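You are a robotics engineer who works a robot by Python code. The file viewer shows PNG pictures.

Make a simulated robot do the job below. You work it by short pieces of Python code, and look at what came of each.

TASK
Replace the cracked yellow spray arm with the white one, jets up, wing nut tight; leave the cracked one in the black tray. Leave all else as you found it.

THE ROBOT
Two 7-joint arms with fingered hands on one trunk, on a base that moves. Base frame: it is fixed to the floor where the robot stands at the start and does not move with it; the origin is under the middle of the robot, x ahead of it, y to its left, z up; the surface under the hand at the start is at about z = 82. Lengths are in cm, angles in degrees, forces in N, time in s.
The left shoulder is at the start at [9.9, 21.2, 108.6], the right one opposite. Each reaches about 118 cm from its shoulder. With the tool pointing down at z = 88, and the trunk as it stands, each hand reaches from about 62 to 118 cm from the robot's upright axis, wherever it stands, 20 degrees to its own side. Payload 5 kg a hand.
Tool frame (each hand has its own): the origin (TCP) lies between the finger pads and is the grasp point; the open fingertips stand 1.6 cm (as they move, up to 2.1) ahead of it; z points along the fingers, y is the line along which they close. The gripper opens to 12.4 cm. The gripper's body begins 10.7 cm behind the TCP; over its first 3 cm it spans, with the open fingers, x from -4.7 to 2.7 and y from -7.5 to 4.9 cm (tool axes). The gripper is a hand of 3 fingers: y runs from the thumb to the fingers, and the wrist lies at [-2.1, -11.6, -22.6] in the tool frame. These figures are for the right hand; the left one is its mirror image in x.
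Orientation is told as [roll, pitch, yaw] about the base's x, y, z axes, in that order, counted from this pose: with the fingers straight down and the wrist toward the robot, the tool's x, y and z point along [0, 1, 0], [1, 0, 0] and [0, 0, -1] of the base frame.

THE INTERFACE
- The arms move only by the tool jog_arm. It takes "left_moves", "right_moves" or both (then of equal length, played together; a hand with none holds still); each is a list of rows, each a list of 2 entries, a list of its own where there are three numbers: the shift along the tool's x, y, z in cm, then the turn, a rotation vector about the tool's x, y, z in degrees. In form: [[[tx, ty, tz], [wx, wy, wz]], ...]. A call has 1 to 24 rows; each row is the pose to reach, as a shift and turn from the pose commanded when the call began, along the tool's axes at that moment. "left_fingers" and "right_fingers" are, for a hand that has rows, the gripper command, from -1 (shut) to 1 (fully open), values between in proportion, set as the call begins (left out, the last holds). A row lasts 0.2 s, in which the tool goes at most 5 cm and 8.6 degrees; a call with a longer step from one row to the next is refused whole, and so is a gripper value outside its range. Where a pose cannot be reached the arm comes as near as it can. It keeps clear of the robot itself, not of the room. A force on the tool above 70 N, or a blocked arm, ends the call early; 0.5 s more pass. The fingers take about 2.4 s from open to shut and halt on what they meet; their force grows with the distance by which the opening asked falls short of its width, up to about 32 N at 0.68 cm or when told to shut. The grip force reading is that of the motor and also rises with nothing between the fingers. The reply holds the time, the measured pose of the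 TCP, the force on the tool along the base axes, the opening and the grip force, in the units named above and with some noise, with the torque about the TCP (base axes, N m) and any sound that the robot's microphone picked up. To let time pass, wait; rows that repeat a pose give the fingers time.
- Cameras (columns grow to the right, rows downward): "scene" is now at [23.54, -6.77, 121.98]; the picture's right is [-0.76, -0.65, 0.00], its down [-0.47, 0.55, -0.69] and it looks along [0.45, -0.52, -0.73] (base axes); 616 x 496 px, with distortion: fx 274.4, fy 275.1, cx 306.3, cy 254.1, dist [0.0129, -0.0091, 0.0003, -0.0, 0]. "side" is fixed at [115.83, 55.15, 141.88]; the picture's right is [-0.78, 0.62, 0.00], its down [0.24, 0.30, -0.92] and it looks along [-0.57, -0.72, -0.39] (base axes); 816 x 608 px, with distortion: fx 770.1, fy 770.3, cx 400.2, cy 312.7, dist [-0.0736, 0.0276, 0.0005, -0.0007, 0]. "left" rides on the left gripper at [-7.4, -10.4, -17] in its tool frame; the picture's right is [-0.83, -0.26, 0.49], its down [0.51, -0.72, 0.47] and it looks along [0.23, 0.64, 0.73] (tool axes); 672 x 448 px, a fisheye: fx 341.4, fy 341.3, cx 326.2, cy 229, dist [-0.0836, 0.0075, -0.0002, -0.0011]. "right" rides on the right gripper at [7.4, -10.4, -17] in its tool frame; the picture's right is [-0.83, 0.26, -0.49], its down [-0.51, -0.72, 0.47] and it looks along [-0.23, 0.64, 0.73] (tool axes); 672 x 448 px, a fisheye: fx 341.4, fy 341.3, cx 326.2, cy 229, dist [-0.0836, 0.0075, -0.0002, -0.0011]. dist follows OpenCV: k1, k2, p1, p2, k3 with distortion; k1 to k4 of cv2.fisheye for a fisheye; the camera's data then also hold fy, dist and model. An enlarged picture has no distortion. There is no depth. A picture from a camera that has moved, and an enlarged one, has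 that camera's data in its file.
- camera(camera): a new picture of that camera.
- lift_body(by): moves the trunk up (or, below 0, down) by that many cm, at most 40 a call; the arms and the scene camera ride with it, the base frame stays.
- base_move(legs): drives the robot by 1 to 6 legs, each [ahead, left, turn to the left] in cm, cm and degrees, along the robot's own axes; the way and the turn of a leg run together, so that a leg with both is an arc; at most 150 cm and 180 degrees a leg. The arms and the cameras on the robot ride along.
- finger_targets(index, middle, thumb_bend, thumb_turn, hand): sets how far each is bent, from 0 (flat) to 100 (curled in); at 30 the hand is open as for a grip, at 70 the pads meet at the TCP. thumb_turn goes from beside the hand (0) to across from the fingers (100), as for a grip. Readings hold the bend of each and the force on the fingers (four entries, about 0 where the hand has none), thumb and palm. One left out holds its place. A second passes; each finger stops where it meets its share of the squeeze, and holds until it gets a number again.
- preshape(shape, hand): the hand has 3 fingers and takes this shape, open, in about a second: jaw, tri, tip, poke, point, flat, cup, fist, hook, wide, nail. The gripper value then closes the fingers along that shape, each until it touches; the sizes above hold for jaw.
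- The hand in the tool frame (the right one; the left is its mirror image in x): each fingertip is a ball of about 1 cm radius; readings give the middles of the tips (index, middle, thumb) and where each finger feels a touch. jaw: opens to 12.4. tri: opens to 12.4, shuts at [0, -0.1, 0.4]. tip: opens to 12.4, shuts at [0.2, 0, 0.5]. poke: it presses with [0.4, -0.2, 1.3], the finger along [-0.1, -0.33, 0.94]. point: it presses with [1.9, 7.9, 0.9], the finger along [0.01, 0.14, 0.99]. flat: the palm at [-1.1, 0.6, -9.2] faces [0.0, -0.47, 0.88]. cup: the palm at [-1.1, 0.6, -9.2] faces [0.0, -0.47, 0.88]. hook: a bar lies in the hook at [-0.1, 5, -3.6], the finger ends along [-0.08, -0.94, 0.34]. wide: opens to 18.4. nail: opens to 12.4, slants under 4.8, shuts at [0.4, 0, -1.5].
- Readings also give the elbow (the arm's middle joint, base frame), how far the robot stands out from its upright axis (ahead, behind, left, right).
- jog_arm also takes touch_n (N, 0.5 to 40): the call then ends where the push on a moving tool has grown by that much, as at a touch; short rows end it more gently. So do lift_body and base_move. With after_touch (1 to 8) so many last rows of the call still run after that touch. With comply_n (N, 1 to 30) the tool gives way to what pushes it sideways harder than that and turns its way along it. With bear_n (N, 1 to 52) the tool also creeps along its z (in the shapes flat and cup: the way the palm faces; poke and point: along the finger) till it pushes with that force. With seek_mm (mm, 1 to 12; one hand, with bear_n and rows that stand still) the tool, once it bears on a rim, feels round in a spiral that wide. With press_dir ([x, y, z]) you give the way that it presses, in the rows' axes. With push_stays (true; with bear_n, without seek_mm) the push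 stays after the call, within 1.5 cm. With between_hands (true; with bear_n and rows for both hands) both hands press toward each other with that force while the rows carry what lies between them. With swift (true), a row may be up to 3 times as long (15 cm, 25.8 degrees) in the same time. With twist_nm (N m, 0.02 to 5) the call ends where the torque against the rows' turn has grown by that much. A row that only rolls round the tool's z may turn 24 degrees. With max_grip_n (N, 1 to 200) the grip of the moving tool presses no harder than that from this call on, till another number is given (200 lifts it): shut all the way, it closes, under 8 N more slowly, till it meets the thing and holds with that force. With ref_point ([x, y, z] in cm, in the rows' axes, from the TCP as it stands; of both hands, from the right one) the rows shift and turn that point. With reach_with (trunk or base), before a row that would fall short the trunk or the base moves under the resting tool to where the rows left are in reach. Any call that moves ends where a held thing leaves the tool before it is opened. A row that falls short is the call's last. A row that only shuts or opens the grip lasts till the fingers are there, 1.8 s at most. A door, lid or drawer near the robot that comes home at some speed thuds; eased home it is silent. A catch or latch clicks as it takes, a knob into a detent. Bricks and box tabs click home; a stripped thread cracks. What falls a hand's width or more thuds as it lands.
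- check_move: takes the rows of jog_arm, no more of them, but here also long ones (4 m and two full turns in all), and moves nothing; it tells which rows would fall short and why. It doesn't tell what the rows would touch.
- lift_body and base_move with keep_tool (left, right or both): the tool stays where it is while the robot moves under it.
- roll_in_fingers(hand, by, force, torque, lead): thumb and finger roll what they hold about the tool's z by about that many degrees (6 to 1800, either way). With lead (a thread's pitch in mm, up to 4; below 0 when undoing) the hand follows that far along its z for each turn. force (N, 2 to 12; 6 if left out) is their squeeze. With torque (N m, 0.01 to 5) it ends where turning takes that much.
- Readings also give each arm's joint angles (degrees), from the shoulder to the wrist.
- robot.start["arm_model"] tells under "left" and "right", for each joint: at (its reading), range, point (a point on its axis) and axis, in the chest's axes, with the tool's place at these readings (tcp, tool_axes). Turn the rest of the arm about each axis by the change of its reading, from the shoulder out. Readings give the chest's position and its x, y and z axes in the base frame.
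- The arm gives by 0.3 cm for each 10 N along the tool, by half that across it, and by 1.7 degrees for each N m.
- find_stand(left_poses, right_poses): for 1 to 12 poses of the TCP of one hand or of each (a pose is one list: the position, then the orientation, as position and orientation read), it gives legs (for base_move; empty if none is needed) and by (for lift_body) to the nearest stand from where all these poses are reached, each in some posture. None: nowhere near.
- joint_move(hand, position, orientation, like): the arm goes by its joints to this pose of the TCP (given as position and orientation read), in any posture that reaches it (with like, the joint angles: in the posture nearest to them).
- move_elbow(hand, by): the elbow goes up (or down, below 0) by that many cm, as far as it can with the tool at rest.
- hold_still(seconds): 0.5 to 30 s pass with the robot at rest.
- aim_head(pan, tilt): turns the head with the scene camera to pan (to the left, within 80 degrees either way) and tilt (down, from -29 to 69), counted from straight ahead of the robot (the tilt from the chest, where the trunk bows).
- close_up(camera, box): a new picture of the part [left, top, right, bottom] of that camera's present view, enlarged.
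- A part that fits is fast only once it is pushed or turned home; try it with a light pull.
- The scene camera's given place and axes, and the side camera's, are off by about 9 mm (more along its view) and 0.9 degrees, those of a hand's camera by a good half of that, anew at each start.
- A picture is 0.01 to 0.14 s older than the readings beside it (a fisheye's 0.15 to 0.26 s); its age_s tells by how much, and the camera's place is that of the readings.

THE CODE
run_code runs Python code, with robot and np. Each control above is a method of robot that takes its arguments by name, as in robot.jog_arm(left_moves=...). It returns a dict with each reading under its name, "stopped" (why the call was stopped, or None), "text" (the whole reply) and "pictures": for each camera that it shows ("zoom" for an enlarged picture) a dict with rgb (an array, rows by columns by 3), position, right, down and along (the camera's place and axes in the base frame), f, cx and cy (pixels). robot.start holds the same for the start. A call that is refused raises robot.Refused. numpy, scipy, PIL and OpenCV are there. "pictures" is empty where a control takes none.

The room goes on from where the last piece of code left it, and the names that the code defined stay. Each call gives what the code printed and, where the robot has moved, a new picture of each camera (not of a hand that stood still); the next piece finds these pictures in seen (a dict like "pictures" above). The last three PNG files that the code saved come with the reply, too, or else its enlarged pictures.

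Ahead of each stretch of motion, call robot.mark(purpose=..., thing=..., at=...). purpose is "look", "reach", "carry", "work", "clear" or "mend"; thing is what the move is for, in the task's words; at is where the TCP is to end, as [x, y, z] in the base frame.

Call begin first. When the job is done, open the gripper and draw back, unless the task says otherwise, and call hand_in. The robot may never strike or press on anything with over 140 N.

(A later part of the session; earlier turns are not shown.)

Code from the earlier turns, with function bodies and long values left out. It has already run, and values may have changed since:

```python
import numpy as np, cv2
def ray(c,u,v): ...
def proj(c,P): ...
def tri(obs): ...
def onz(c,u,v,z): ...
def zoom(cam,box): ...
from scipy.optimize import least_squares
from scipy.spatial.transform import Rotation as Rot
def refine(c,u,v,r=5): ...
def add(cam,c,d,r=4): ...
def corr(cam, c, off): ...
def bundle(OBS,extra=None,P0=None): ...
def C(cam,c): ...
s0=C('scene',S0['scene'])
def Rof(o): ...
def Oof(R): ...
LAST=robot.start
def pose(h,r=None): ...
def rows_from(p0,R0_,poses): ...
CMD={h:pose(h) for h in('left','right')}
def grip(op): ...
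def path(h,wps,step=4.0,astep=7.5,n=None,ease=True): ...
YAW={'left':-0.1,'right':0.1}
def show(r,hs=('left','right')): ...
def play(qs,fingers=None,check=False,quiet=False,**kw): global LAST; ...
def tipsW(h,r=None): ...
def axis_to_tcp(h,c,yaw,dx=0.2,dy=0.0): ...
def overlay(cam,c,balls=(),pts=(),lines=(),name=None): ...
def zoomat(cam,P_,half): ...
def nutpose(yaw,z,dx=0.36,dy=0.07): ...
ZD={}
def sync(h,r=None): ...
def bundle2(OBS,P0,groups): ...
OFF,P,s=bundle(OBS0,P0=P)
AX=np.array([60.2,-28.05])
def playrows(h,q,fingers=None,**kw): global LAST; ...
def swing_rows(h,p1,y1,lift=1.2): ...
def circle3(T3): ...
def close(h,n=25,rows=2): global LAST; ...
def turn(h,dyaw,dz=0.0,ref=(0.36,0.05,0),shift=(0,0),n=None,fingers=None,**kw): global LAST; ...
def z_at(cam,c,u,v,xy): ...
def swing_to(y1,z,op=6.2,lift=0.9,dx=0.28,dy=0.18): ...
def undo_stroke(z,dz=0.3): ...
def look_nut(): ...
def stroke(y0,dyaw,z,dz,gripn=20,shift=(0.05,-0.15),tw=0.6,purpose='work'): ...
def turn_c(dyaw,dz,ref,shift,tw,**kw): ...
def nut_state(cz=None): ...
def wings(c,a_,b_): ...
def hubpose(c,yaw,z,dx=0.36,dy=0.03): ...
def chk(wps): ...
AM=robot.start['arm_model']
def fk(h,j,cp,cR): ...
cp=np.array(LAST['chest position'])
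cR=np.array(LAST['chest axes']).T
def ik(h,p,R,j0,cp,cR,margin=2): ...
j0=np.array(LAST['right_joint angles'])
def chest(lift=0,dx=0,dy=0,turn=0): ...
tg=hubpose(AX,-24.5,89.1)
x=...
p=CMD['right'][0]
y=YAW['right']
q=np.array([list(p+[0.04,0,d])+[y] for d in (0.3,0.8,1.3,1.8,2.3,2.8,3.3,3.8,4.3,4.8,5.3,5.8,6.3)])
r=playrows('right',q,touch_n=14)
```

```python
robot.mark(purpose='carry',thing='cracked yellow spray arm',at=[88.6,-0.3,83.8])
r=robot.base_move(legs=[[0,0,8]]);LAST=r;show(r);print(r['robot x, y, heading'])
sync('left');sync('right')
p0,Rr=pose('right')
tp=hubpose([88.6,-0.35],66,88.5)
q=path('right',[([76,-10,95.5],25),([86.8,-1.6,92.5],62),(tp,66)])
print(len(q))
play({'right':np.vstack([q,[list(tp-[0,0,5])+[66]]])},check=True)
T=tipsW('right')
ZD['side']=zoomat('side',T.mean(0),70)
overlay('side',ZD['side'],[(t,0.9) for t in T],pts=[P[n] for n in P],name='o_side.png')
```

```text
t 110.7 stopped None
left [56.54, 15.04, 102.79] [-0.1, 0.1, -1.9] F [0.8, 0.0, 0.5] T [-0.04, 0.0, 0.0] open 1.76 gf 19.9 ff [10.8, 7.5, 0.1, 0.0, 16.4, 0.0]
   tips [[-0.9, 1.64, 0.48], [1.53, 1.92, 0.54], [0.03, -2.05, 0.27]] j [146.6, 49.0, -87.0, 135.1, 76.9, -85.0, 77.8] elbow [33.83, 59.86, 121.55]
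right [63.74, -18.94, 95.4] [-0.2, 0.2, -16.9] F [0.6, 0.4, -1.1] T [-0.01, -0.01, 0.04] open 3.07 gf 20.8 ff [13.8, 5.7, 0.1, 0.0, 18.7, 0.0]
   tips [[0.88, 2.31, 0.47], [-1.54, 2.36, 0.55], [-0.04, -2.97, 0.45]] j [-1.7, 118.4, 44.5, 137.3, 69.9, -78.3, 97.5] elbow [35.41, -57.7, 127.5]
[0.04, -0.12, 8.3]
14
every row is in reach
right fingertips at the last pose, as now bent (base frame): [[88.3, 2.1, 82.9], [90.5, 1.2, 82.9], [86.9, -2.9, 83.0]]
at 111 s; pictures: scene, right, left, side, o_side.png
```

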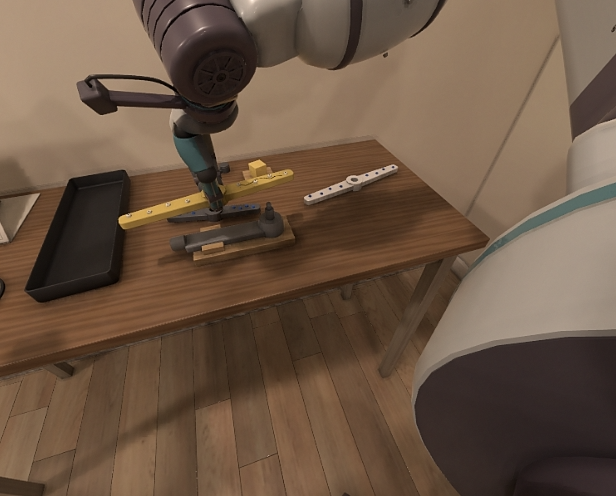

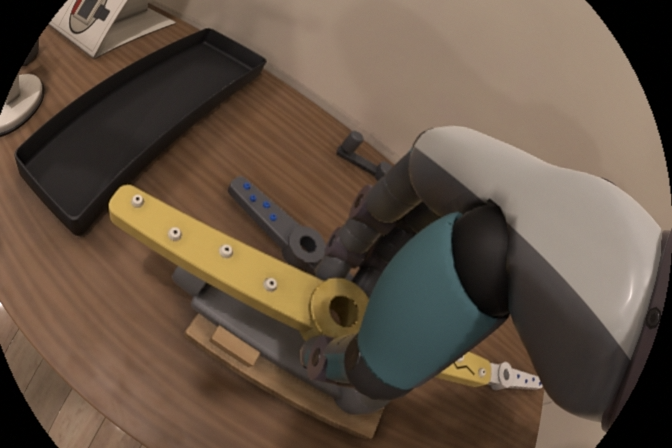

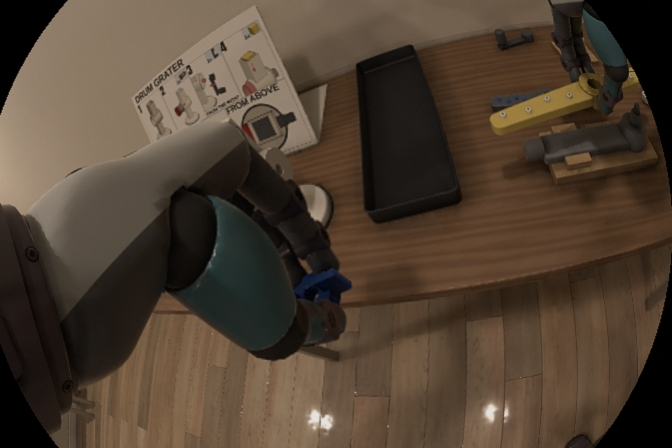

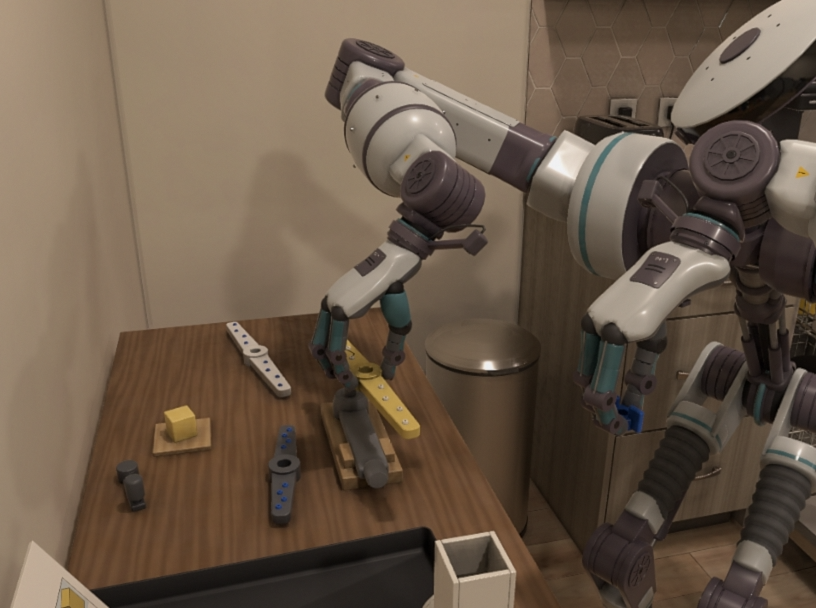

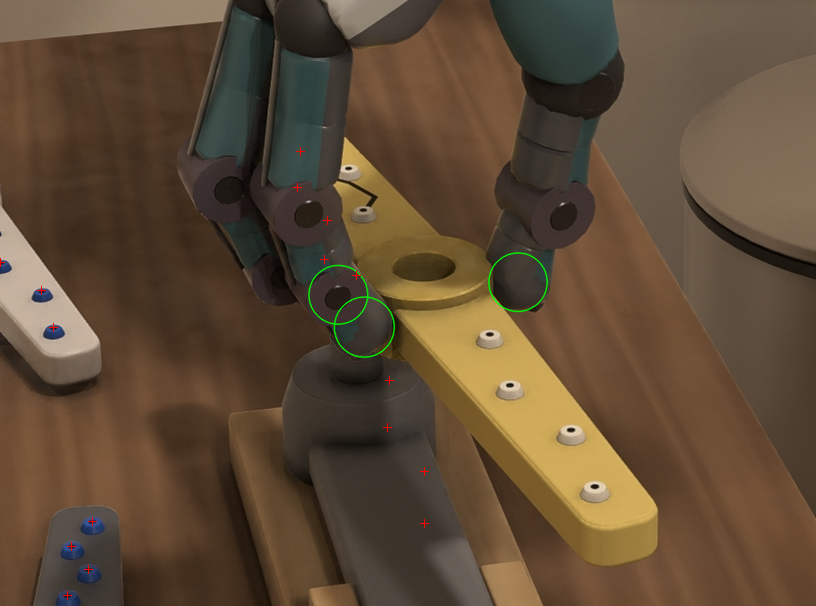

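```python
r=playrows('right',q)
trayL=[[104.37,-13.53,85.47],[109.36,-1.74,85.47],[74.27,12,85.47],[69.54,.58,85.47],[104.37,-13.53,85.47]]
ZD['left']=zoom('left',[320,20,500,240])
overlay('left',ZD['left'],[(t,0.9) for t in tipsW('right')],lines=[trayL],name='o_left.png')
```

```text
t 114.0 stopped None
right [88.01, -0.28, 88.33] [0.3, 0.2, 66.0] F [-0.4, 0.0, 0.1] T [-0.02, 0.02, 0.03] open 3.08 gf 20.6 ff [13.8, 5.8, 0.1, 0.1, 18.8, 0.1]
   tips [[0.88, 2.31, 0.47], [-1.54, 2.36, 0.55], [0.04, -2.87, 0.28]] j [-38.3, 140.4, 67.0, 83.9, 119.0, -44.5, -25.1] elbow [54.02, -42.04, 118.7]
  | right joints allow a turn about the tool's z of: [90.0, -40.0]
at 114 s; pictures: scene, right, side, o_left.png
```

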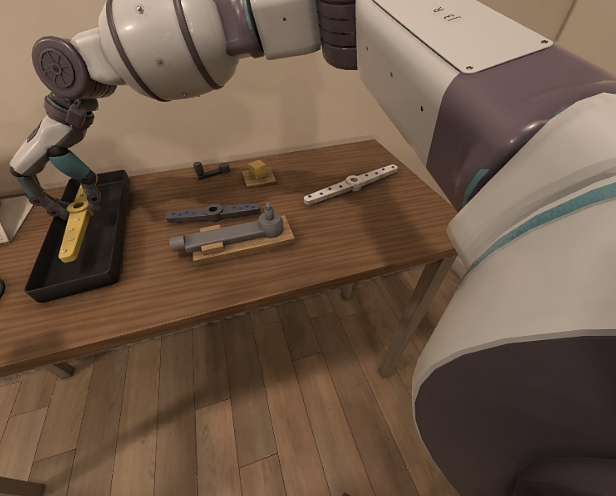

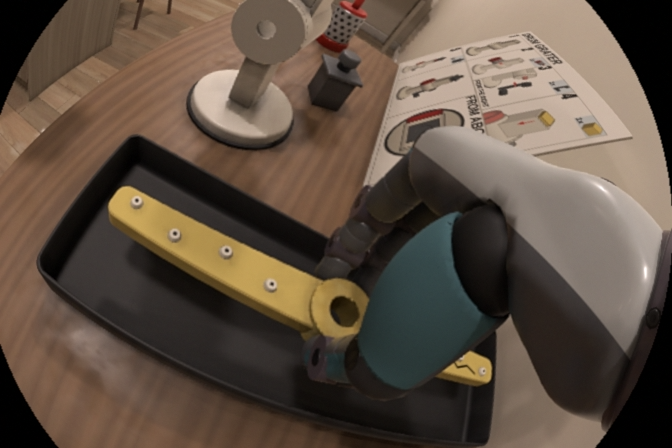

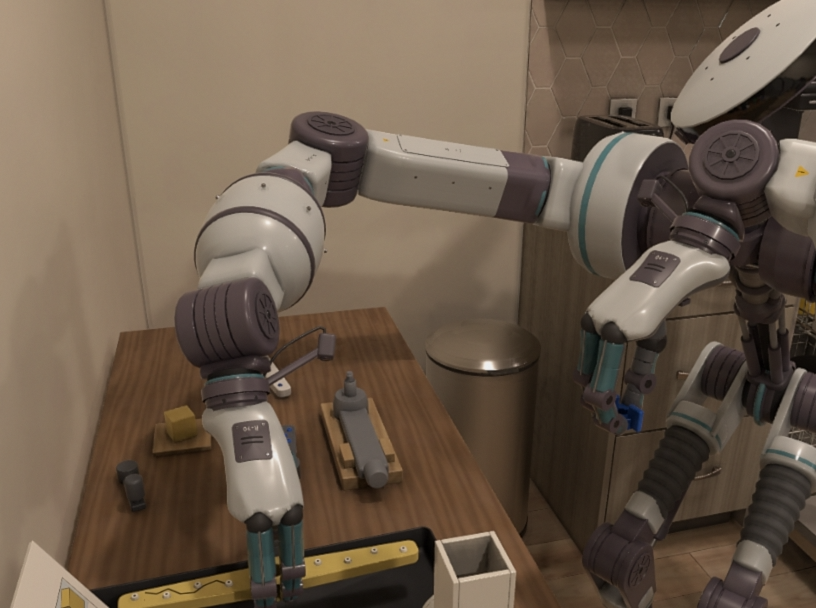

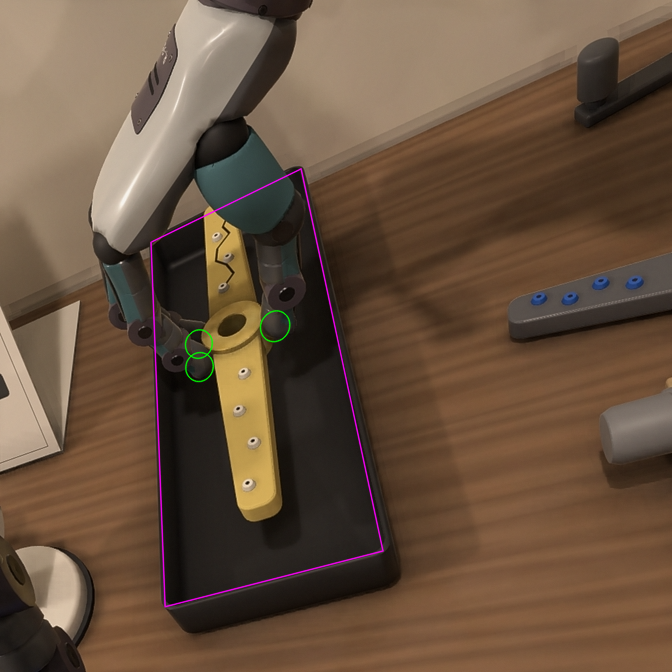

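```python
p=CMD['right'][0];y=YAW['right']
robot.mark(purpose='carry',thing='cracked yellow spray arm',at=[float(p[0]),float(p[1]),84.1])
q=np.array([[p[0],p[1],z,y] for z in (87.9,87.4,86.9,86.4,85.9,85.4,85.0,84.7,84.45,84.25,84.05,83.85,83.65,83.5)])
r=playrows('right',q,touch_n=3)
print(r.get('right_touch'))
ZD['left']=zoom('left',[350,50,460,170])
ZD['scene']=zoomat('scene',[88.4,-0.5,85],50)
```

```text
t 117.1 stopped stopped in row 13 (right hand): the force on the tool changed by as much as was asked; the commanded pose now lies on the row's line, as far along as the tool got
right [88.04, -0.36, 84.25] [0.3, 0.1, 66.0] F [0.5, -0.4, 0.2] T [0.03, 0.0, 0.0] open 3.09 gf 19.7 ff [13.7, 6.0, 0.0, 0.0, 18.9, 0.0]
   tips [[0.88, 2.31, 0.47], [-1.56, 2.29, 0.37], [0.04, -2.87, 0.28]] j [-41.0, 140.6, 66.1, 83.8, 118.0, -41.6, -25.8] elbow [54.55, -41.62, 116.48]
  | right joints allow a turn about the tool's z of: [90.0, -30.0]
  | stopped in row 13 (right hand): the force on the tool changed by as much as was asked; the commanded pose now lies on the row's line, as far along as the tool got
[[0.75, 1.65, 0.46], [-1.45, 1.71, 0.38], [-0.06, -2.19, 0.35]]
at 117 s; pictures: scene, right, side, 152_zoom.png, 154_zoom.png
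```

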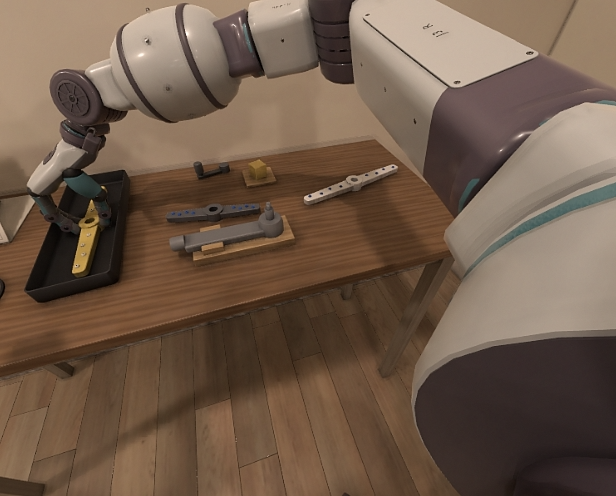

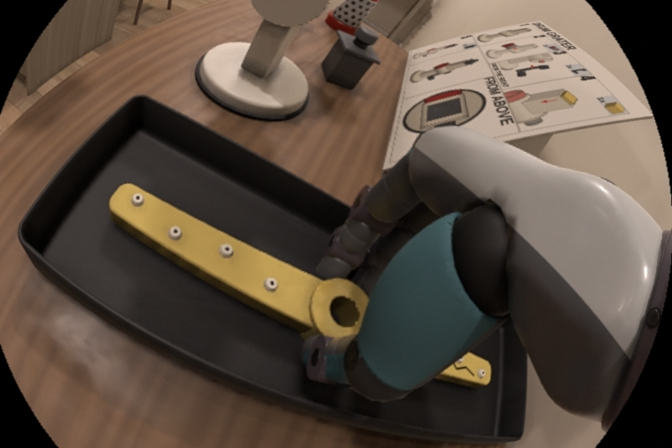

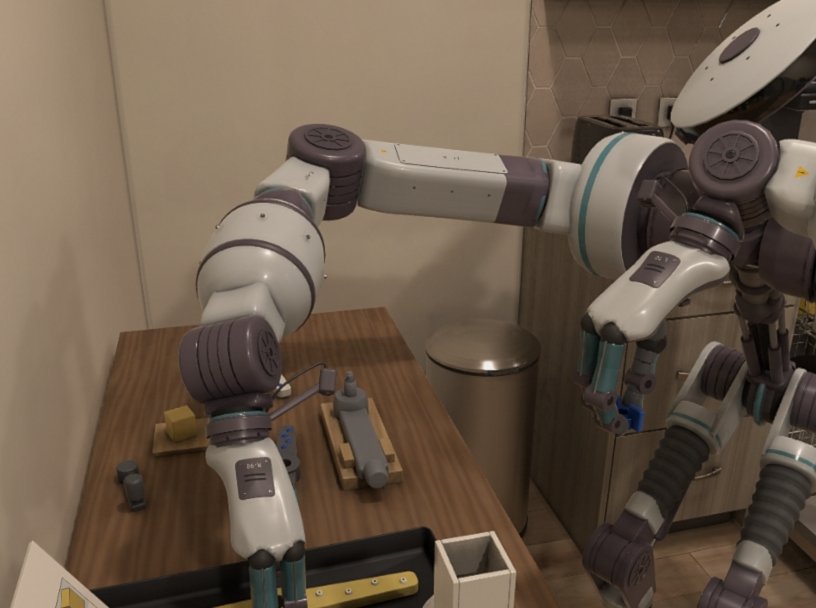

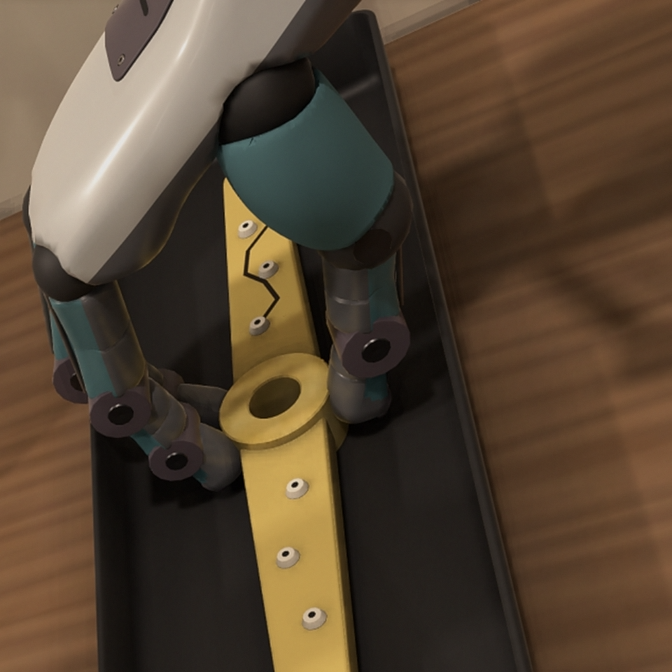

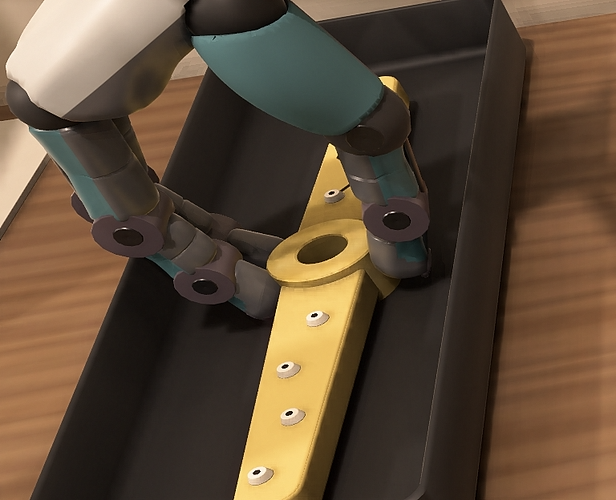

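```python
WH=np.mean([P['W%d'%i] for i in range(1,9)],0)[:2];print(WH,P['wh'])
dW=np.mean([P['W%d'%i] for i in (1,2,3,4)],0)-np.mean([P['W%d'%i] for i in (5,6,7,8)],0);hW=np.degrees(np.arctan2(dW[1],dW[0]));print(hW)
yW=hW-90
p=CMD['right'][0];y=YAW['right']
tW=hubpose(WH,yW,88.3,0.36,0.0)
q=path('right',[(p+[0,0,4],y),([85,-6,95],56),([73,-32,97],20),([62.5,-52.5,92.5],yW+3),(tW,yW)],n=21)
q=np.vstack([[list(p)+[y]]*2,[list(p+[0,0,0.3])+[y]],q]);print(q[:8])
print(np.linalg.norm(np.diff(q[:,:3],axis=0),axis=1).max(),np.abs(np.diff(q[:,3])).max())
play({'right':q},check=True)
```

```text
[ 61.17 -55.87] [ 61.13 -55.84  84.29]
79.54322781766965
[[88.04 -0.36 84.25 66.  ]
 [88.04 -0.36 84.25 66.  ]
 [88.04 -0.36 84.55 66.  ]
 [88.04 -0.36 86.54 66.  ]
 [88.01 -0.41 88.84 65.9 ]
 [87.38 -1.56 91.42 63.79]
 [86.13 -3.85 93.87 59.67]
 [84.79 -6.42 95.09 55.32]]
4.391867159851163 5.323626963573709
every row is in reach
right fingertips at the last pose, as now bent (base frame): [[63.8, -55.1, 87.9], [63.5, -57.5, 88.0], [58.6, -55.0, 88.1]]
at 117 s; pictures: scene, side
```

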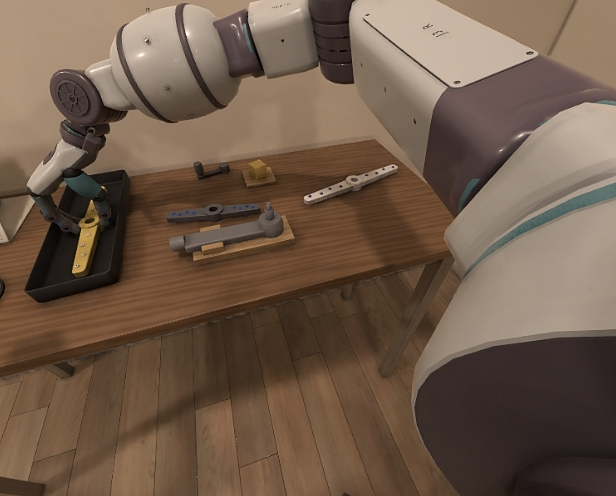

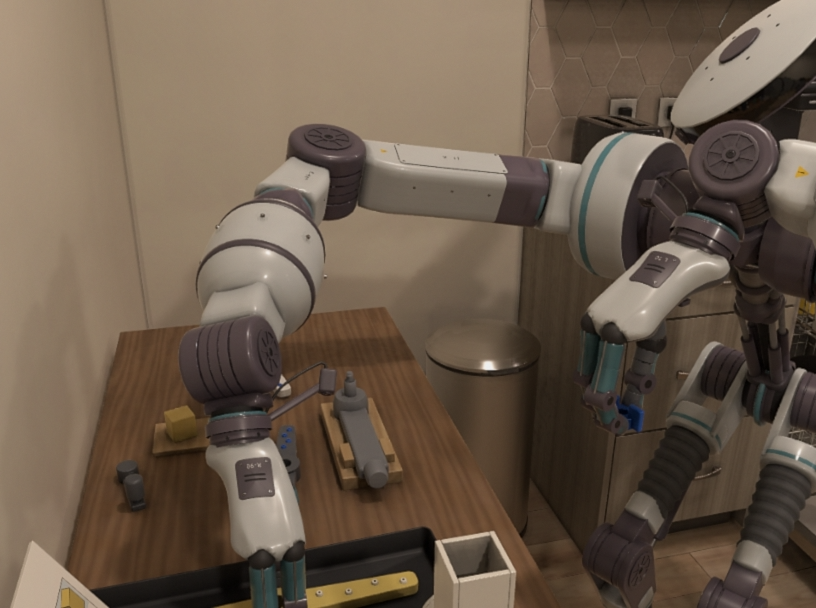

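```python
print('wall foot',onz(s0,416,259,0),onz(s0,452,292,0))
j,e,a=ik('right',tW-[0,0,4],Rof([0,0,yW]),np.array([0,100,50,120,80,-80,70.]),*chest(turn=8));print(np.round(j),fk('right',j,*chest(turn=8))[2][3])
robot.mark(purpose='clear',thing='cracked yellow spray arm',at=list(map(float,p+[0,0,4.5])))
q=np.array([list(p+[0,0,d])+[y] for d in (0,0,0.1,0.6,1.6,3.0,4.5)])
r=playrows('right',q,grip(4.4))
```

```text
wall foot [  43.14 -136.38    0.  ] [  17.91 -125.45    0.  ]
[-13.  66.  58. 121.  62. -71.  30.] [  7.5 -65.7  96.9]
t 119.8 stopped None
right [88.09, -0.33, 88.67] [0.2, 0.2, 65.9] F [-1.4, -1.2, -0.1] T [0.01, 0.02, -0.04] open 4.5 gf 0.1 ff [0.1, 0.0, 0.0, 0.0, 0.0, 0.0]
   tips [[0.76, 3.24, 0.55], [-1.67, 3.21, 0.48], [0.03, -3.45, 0.31]] j [-38.0, 140.4, 66.9, 83.8, 119.2, -44.7, -25.1] elbow [53.74, -41.87, 118.72]
  | right joints allow a turn about the tool's z of: [90.0, -30.0]
at 120 s; pictures: scene, right, side
```

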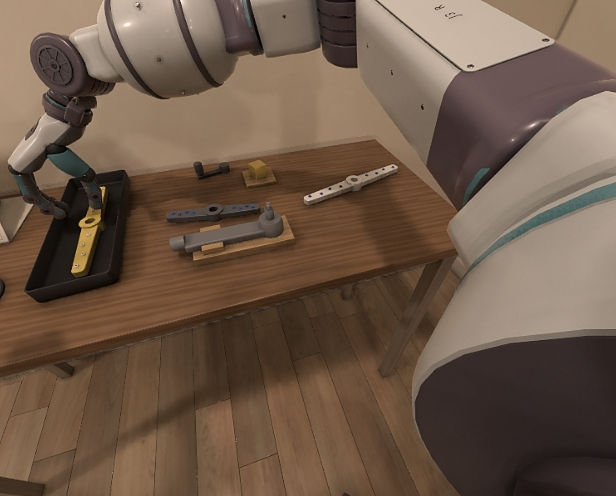

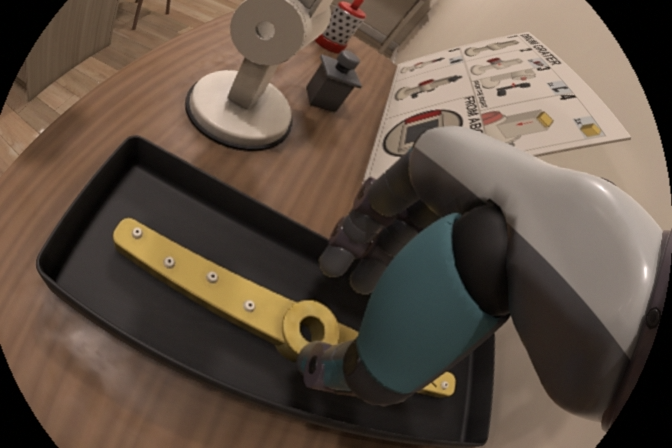

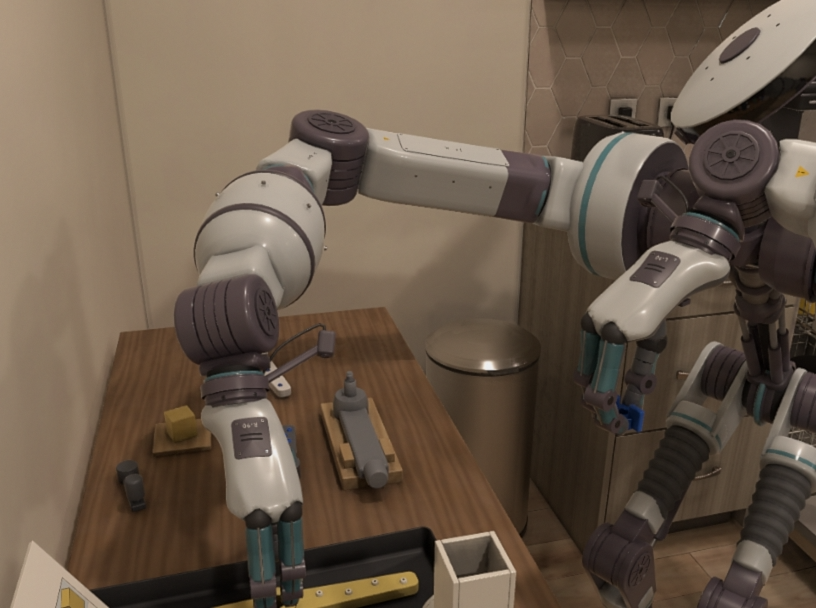

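```python
tW=hubpose(WH,yW,87.8,0.36,0.0)
q=path('right',[([85,-6,94],56),([73,-32,96.5],20),([62.5,-52.5,92],yW+3),(tW,yW)])
print(len(q))
robot.mark(purpose='reach',thing='white spray arm',at=list(map(float,tW-[0,0,3.7])))
r=playrows('right',q,grip(6.4))
T=tipsW('right');print(tW)
for cam,half in [('side',45),('scene',35),('right',100)]:
    ZD[cam]=zoomat(cam,[WH[0],WH[1],86],half)
    overlay(cam,ZD[cam],[(t,0.9) for t in T],pts=[P[n] for n in P],name=f'o_{cam}.png')
```

```text
19
t 124.0 stopped None
right [61.37, -55.65, 87.85] [-0.2, 0.2, -10.3] F [-0.4, -0.5, -0.2] T [0.01, -0.02, 0.02] open 6.16 gf 0.1 ff [0.0, 0.0, 0.0, 0.1, 0.0, 0.0]
   tips [[0.82, 4.09, 0.49], [-1.58, 4.13, 0.51], [-0.01, -4.29, 0.38]] j [-2.8, 65.1, 56.5, 120.9, 63.3, -79.6, 26.7] elbow [9.61, -65.35, 94.5]
  | right joints allow a turn about the tool's z of: [180.0, -200.0]
[ 61.23 -55.52  87.8 ]
at 124 s; pictures: scene, right, side, o_side.png, o_scene.png, o_right.png
```

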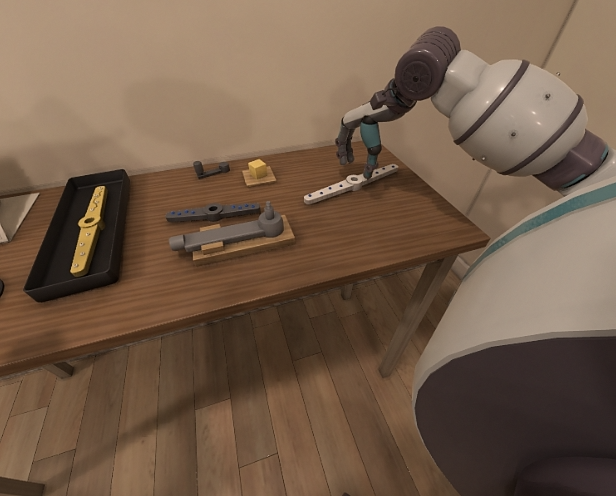

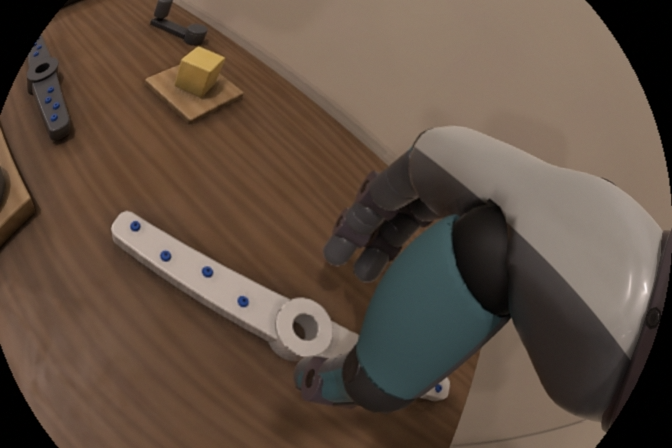

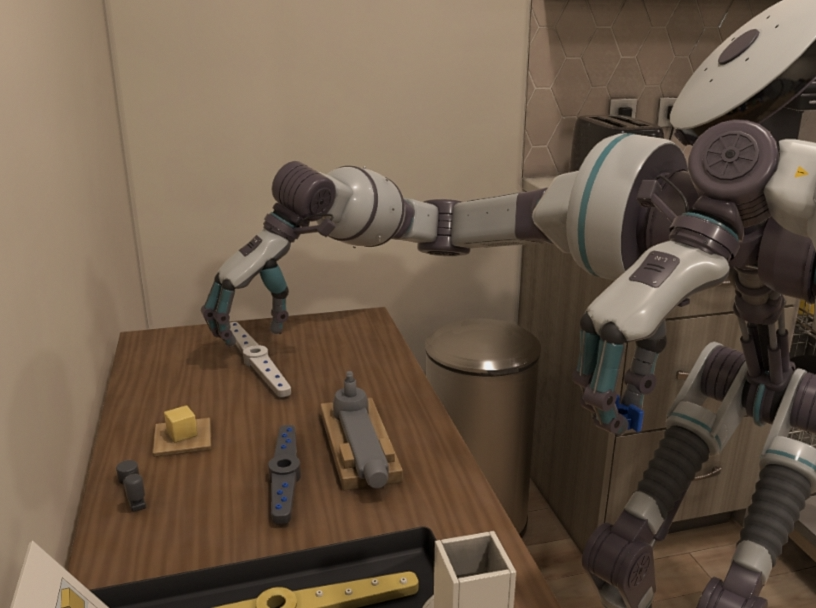

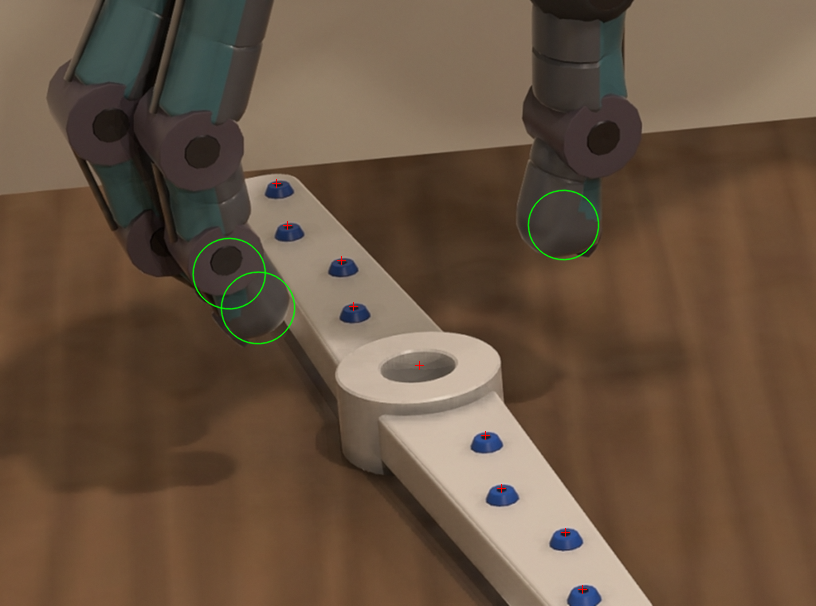

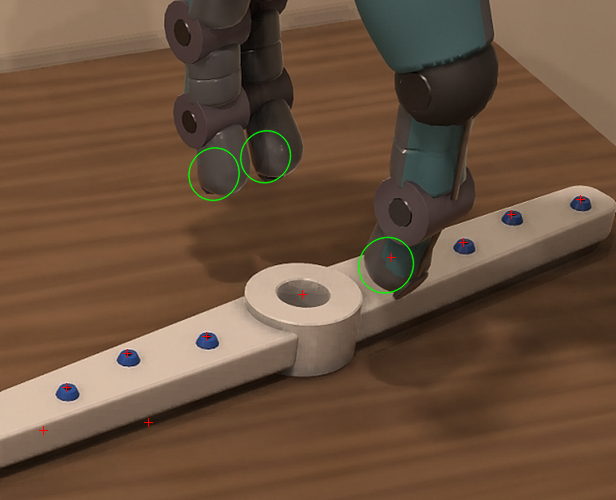

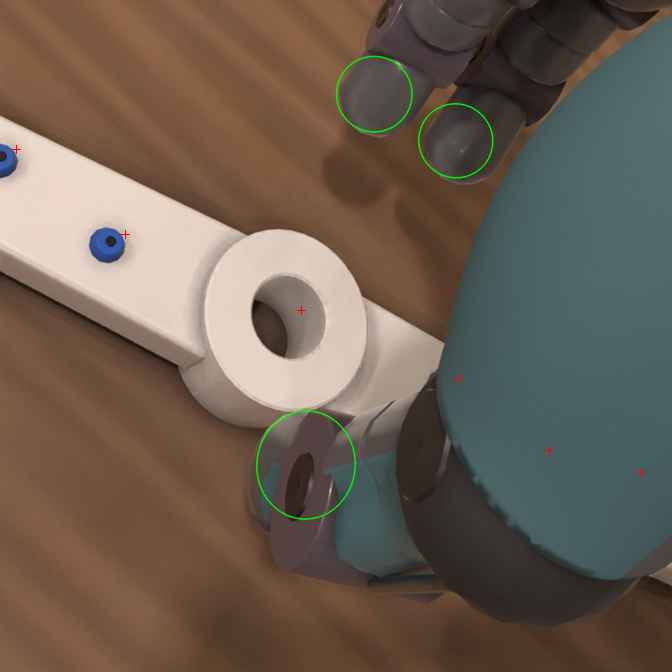

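```python
tg=np.array([61.17,-55.45,83.98])
robot.mark(purpose='reach',thing='white spray arm',at=list(map(float,tg)))
q=path('right',[(tg,yW)],step=0.9)
r=playrows('right',q,touch_n=4)
if not r['stopped']:
    r,x=close('right',20,1)
    for cam,half in [('side',45),('right',100)]:
        ZD[cam]=zoomat(cam,[WH[0],WH[1],84.5],half)
```

```text
t 125.8 stopped None
right [61.35, -55.28, 84.14] [-0.2, 0.3, -10.3] F [0.9, -0.2, 0.9] T [-0.02, -0.04, -0.03] open 6.16 gf 0.1 ff [0.0, 0.1, 0.0, 0.0, 0.0, 0.0]
   tips [[0.82, 4.09, 0.49], [-1.58, 4.13, 0.51], [-0.01, -4.29, 0.38]] j [-3.5, 63.3, 53.1, 121.3, 60.4, -76.3, 27.0] elbow [8.46, -64.82, 93.03]
  | right joints allow a turn about the tool's z of: [130.0, -200.0]
t 127.5 stopped None
right [61.35, -55.28, 84.15] [-0.2, 0.2, -10.3] F [-0.3, -0.6, -0.9] T [0.02, 0.01, 0.0] open 3.42 gf 13.2 ff [5.5, 1.6, 0.1, 0.0, 6.8, 0.0]
   tips [[0.89, 2.27, 0.52], [-1.58, 2.39, 0.53], [0.09, -3.23, 0.32]] j [-3.5, 63.3, 53.1, 121.3, 60.3, -76.2, 27.0] elbow [8.46, -64.82, 93.03]
  | right joints allow a turn about the tool's z of: [130.0, -200.0]
   touch [[0.59, 1.67, 0.47], [-0.98, 1.6, 0.49], [-0.23, -2.48, 0.28]]
   centre in tool [-0.47 -0.34] 2.944968225934629 base [ 60.93 -55.69  84.15]
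at 128 s; pictures: scene, right, side, 171_zoom.png, 173_zoom.png
```

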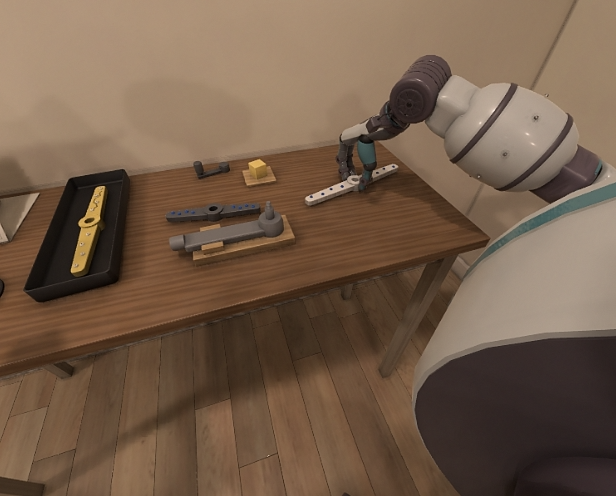

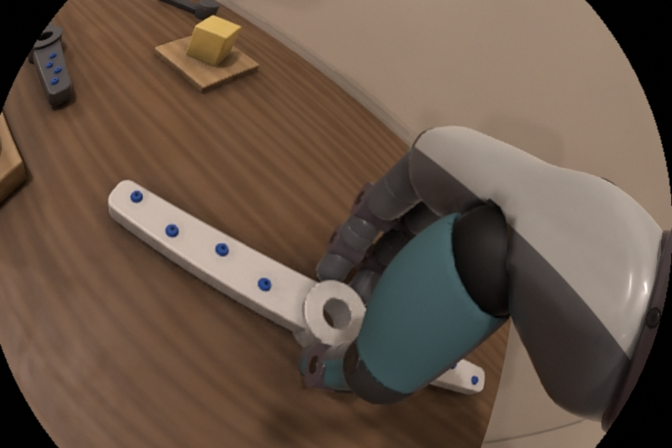

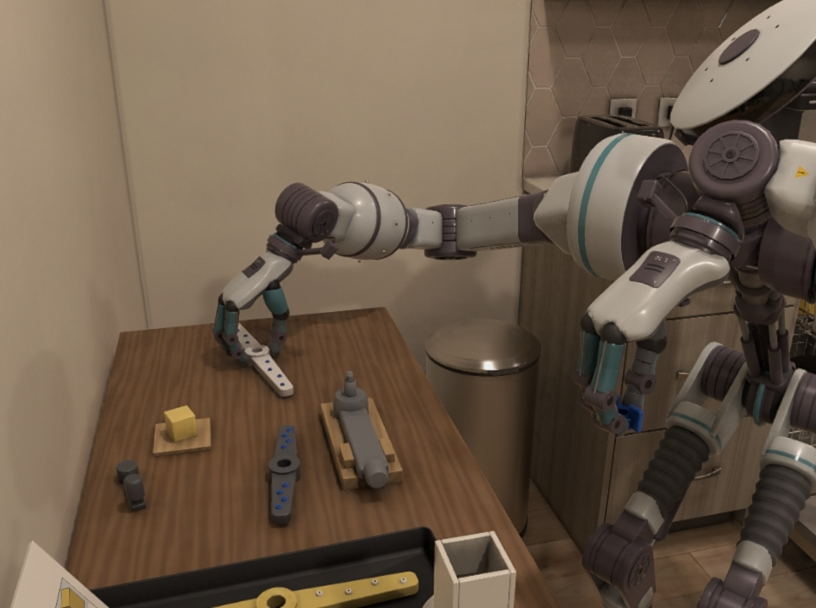

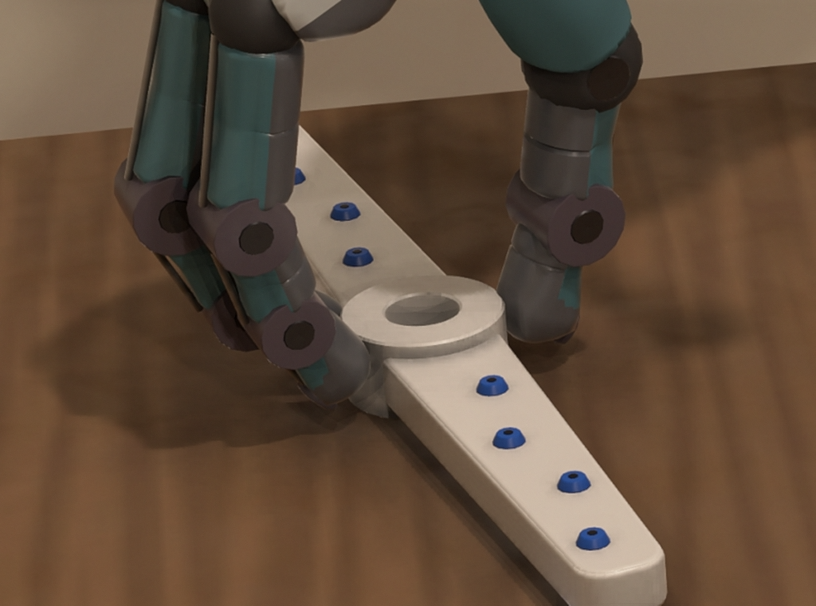

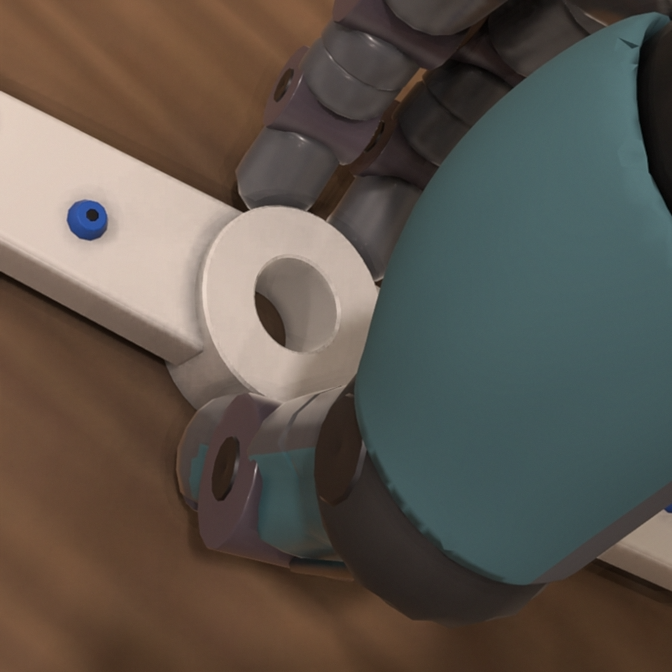

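```python
p=CMD['right'][0];y=YAW['right']
tS=hubpose(AX,-25,94.3,0.45,-0.2)
q=path('right',[(p+[0,0.1,3.5],y),([61.2,-52,93.5],-13),([60.6,-38,96.2],-21),(tS,-25)],step=3.0)
q=np.vstack([[list(p+[0,0,0.3])+[y]],q,q[-1:]]);print(np.round(q,1))
rr=robot.check_move(right_moves=rows_from(*CMD['right'],[(x_[:3],Rof([0,0,x_[3]])) for x_ in list(q)+[np.array(list(tS-[0,0,5])+[-25])]]))
print(rr['text'])
if rr['text'].startswith('every row'):
    robot.mark(purpose='carry',thing='white spray arm',at=list(map(float,tS)))
    r=playrows('right',q)
    T=tipsW('right');print(tS,circle3(r['right_fingertips']))
    for cam,half in [('side',55),('scene',40),('right',100)]:
        ZD[cam]=zoomat(cam,[AX[0],AX[1],92],half)
        overlay(cam,ZD[cam],[(t,0.9) for t in T],pts=[P['stud']],name=f'o_{cam}.png')
```

```text
[[ 61.4 -55.3  84.4 -10.3]
 [ 61.4 -55.3  85.9 -10.3]
 [ 61.3 -55.2  87.8 -10.3]
 [ 61.3 -54.5  90.2 -10.9]
 [ 61.2 -53.   92.6 -12.2]
 [ 61.2 -51.1  93.9 -13.6]
 [ 61.  -48.6  94.8 -15.3]
 [ 60.9 -45.5  95.5 -17.1]
 [ 60.7 -42.2  96.  -18.9]
 [ 60.6 -39.   96.2 -20.5]
 [ 60.6 -36.2  96.1 -21.8]
 [ 60.6 -33.6  95.8 -22.9]
 [ 60.6 -31.3  95.4 -23.8]
 [ 60.6 -29.4  94.8 -24.5]
 [ 60.6 -27.7  94.3 -25. ]
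 [ 60.6 -27.7  94.3 -25. ]]
every row is in reach
right fingertips at the last pose, as now bent (base frame): [[63.0, -28.0, 88.7], [62.0, -30.2, 88.7], [57.7, -26.5, 88.9]]
t 131.2 stopped None
right [60.53, -27.82, 94.21] [0.2, 0.0, -25.0] F [-1.7, -1.1, -0.8] T [0.01, -0.02, 0.03] open 3.26 gf 19.9 ff [14.3, 4.9, 0.0, 0.0, 18.2, 0.0]
   tips [[0.89, 2.27, 0.52], [-1.59, 2.36, 0.43], [-0.04, -3.03, 0.36]] j [-2.8, 101.7, 48.2, 140.9, 65.6, -89.7, 92.4] elbow [28.55, -64.08, 116.96]
  | right joints allow a turn about the tool's z of: [80.0, -260.0]
[ 60.57 -27.73  94.3 ] (array([-0.44, -0.23]), np.float64(2.830911277885378))
at 131 s; pictures: scene, right, side, o_side.png, o_scene.png, o_right.png
```

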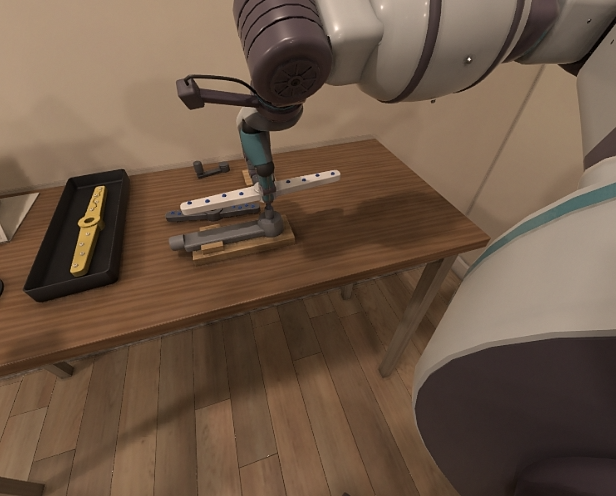

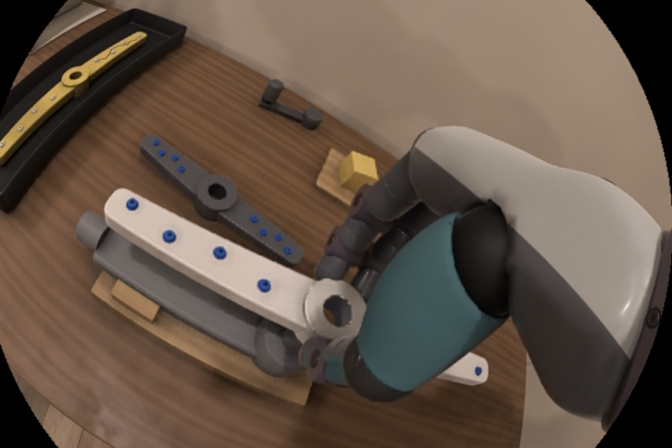

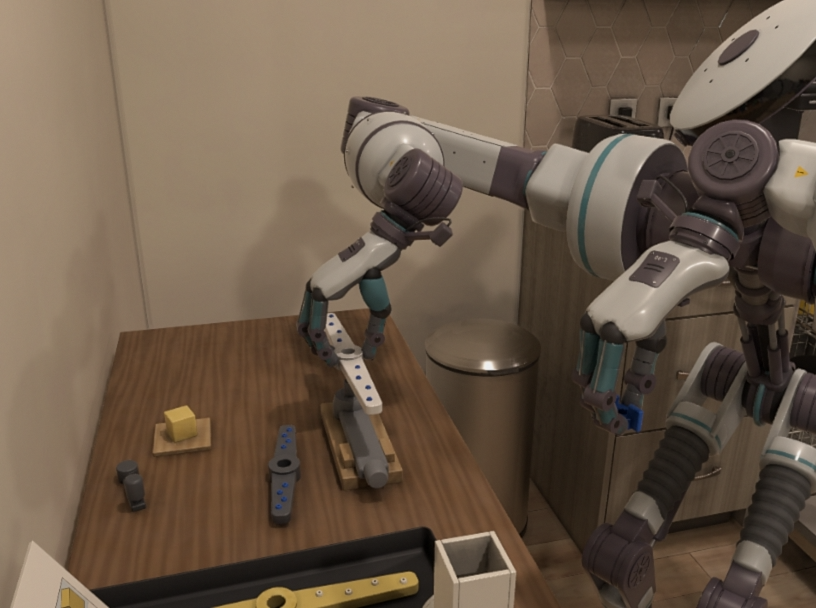

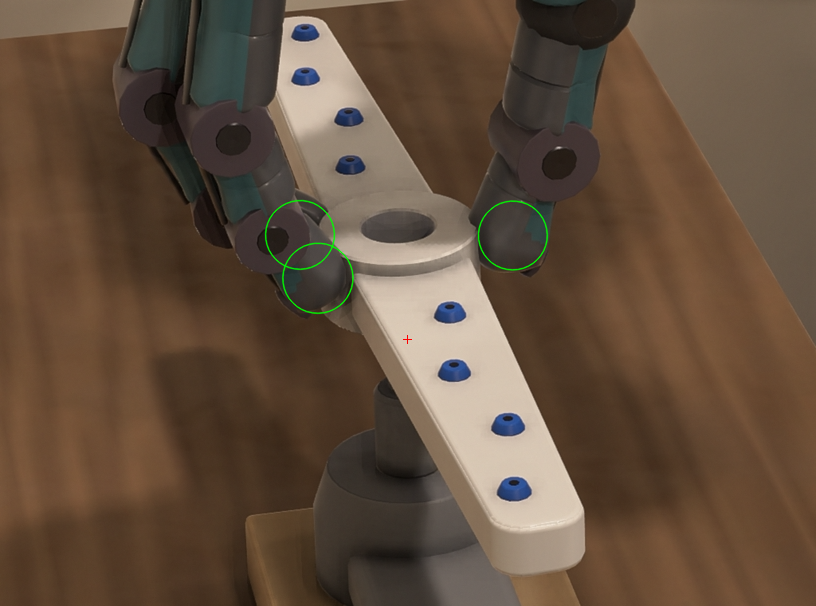

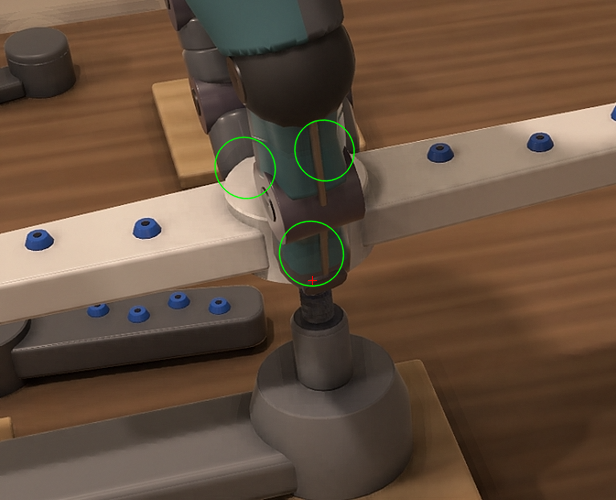

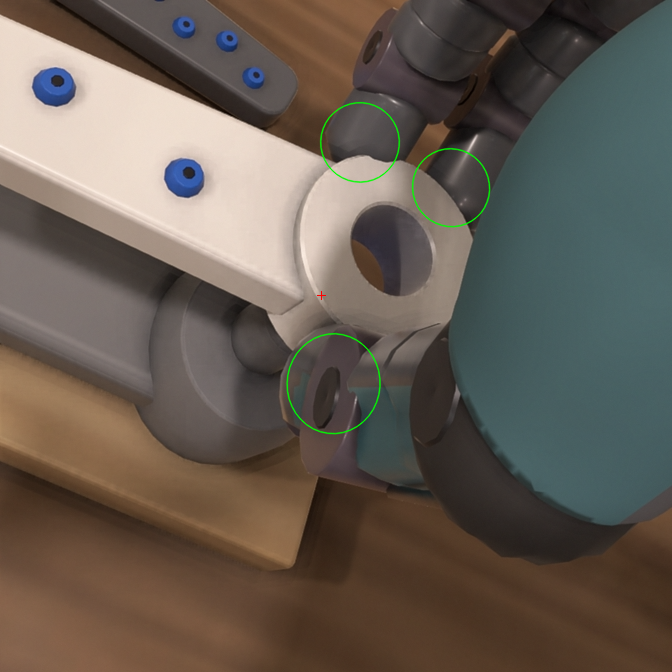

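```python
sd=C('side',ZD['side']);sc=C('scene',ZD['scene'])
gs={'G5':(97,308),'G6':(137,312),'G7':(178,298),'G8':(219,304)}
dd=np.mean([np.array(refine(ZD['scene'],*gs[n],3))-proj(sc,P[n])[0] for n in gs],0);print('scene shift',dd)
Ws={3:((453,365),(38,235)),4:((449,306),(146,223)),5:((349,159),(440,149)),6:((348,111),(540,139))}
Wp={}
for k,(a,b) in Ws.items():
    a=refine(ZD['side'],*a,3);b=np.array(refine(ZD['scene'],*b,3))-dd
    Wp[k],e=tri([(sd,*a),(sc,*b)]);print(k,Wp[k],e)
cW_=np.mean(list(Wp.values()),0);print('centre',cW_,'stud',P['stud'],'Ycentre',np.mean([P['Y%d'%i] for i in range(1,9)],0))
dv=Wp[3]+Wp[4]-Wp[5]-Wp[6];print('heading',np.degrees(np.arctan2(dv[1],dv[0])),'pitch',np.degrees(dv[2]/np.linalg.norm(dv)))
print('hole by side',onz(sd,397,226,cW_[2]+0.11))
th=np.linspace(0,2*np.pi,40)
ring=lambda c,r_:np.array(c)+r_*np.c_[np.cos(th),np.sin(th),0*th]
overlay('side',ZD['side'],lines=[ring(cW_+[0,0,0.11],2.1),ring(cW_+[0,0,0.11],0.97),ring(cW_+[0,0,-2.1],2.1),ring([P['stud'][0],P['stud'][1],87.35],0.85)],name='o_side.png')
```

```text
scene shift [ 2.1  -0.38]
3 [ 63.5  -21.15  94.14] [0.002964069625751783, 0.002964069625766728]
4 [ 61.83 -23.68  94.19] [0.005835423414623331, 0.005835423414632199]
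5 [ 59.01 -32.31  94.32] [0.008213968228995948, 0.00821396822898378]
6 [ 57.32 -34.85  94.38] [0.0016324577627473153, 0.0016324577627513496]
centre [ 60.41 -28.    94.26] stud [ 60.2  -28.05  90.98] Ycentre [ 60.27 -28.07  89.39]
heading 68.05266031224109 pitch -0.8702096129634561
hole by side [ 60.41 -28.03  94.37]
at 131 s; pictures: o_side.png
```

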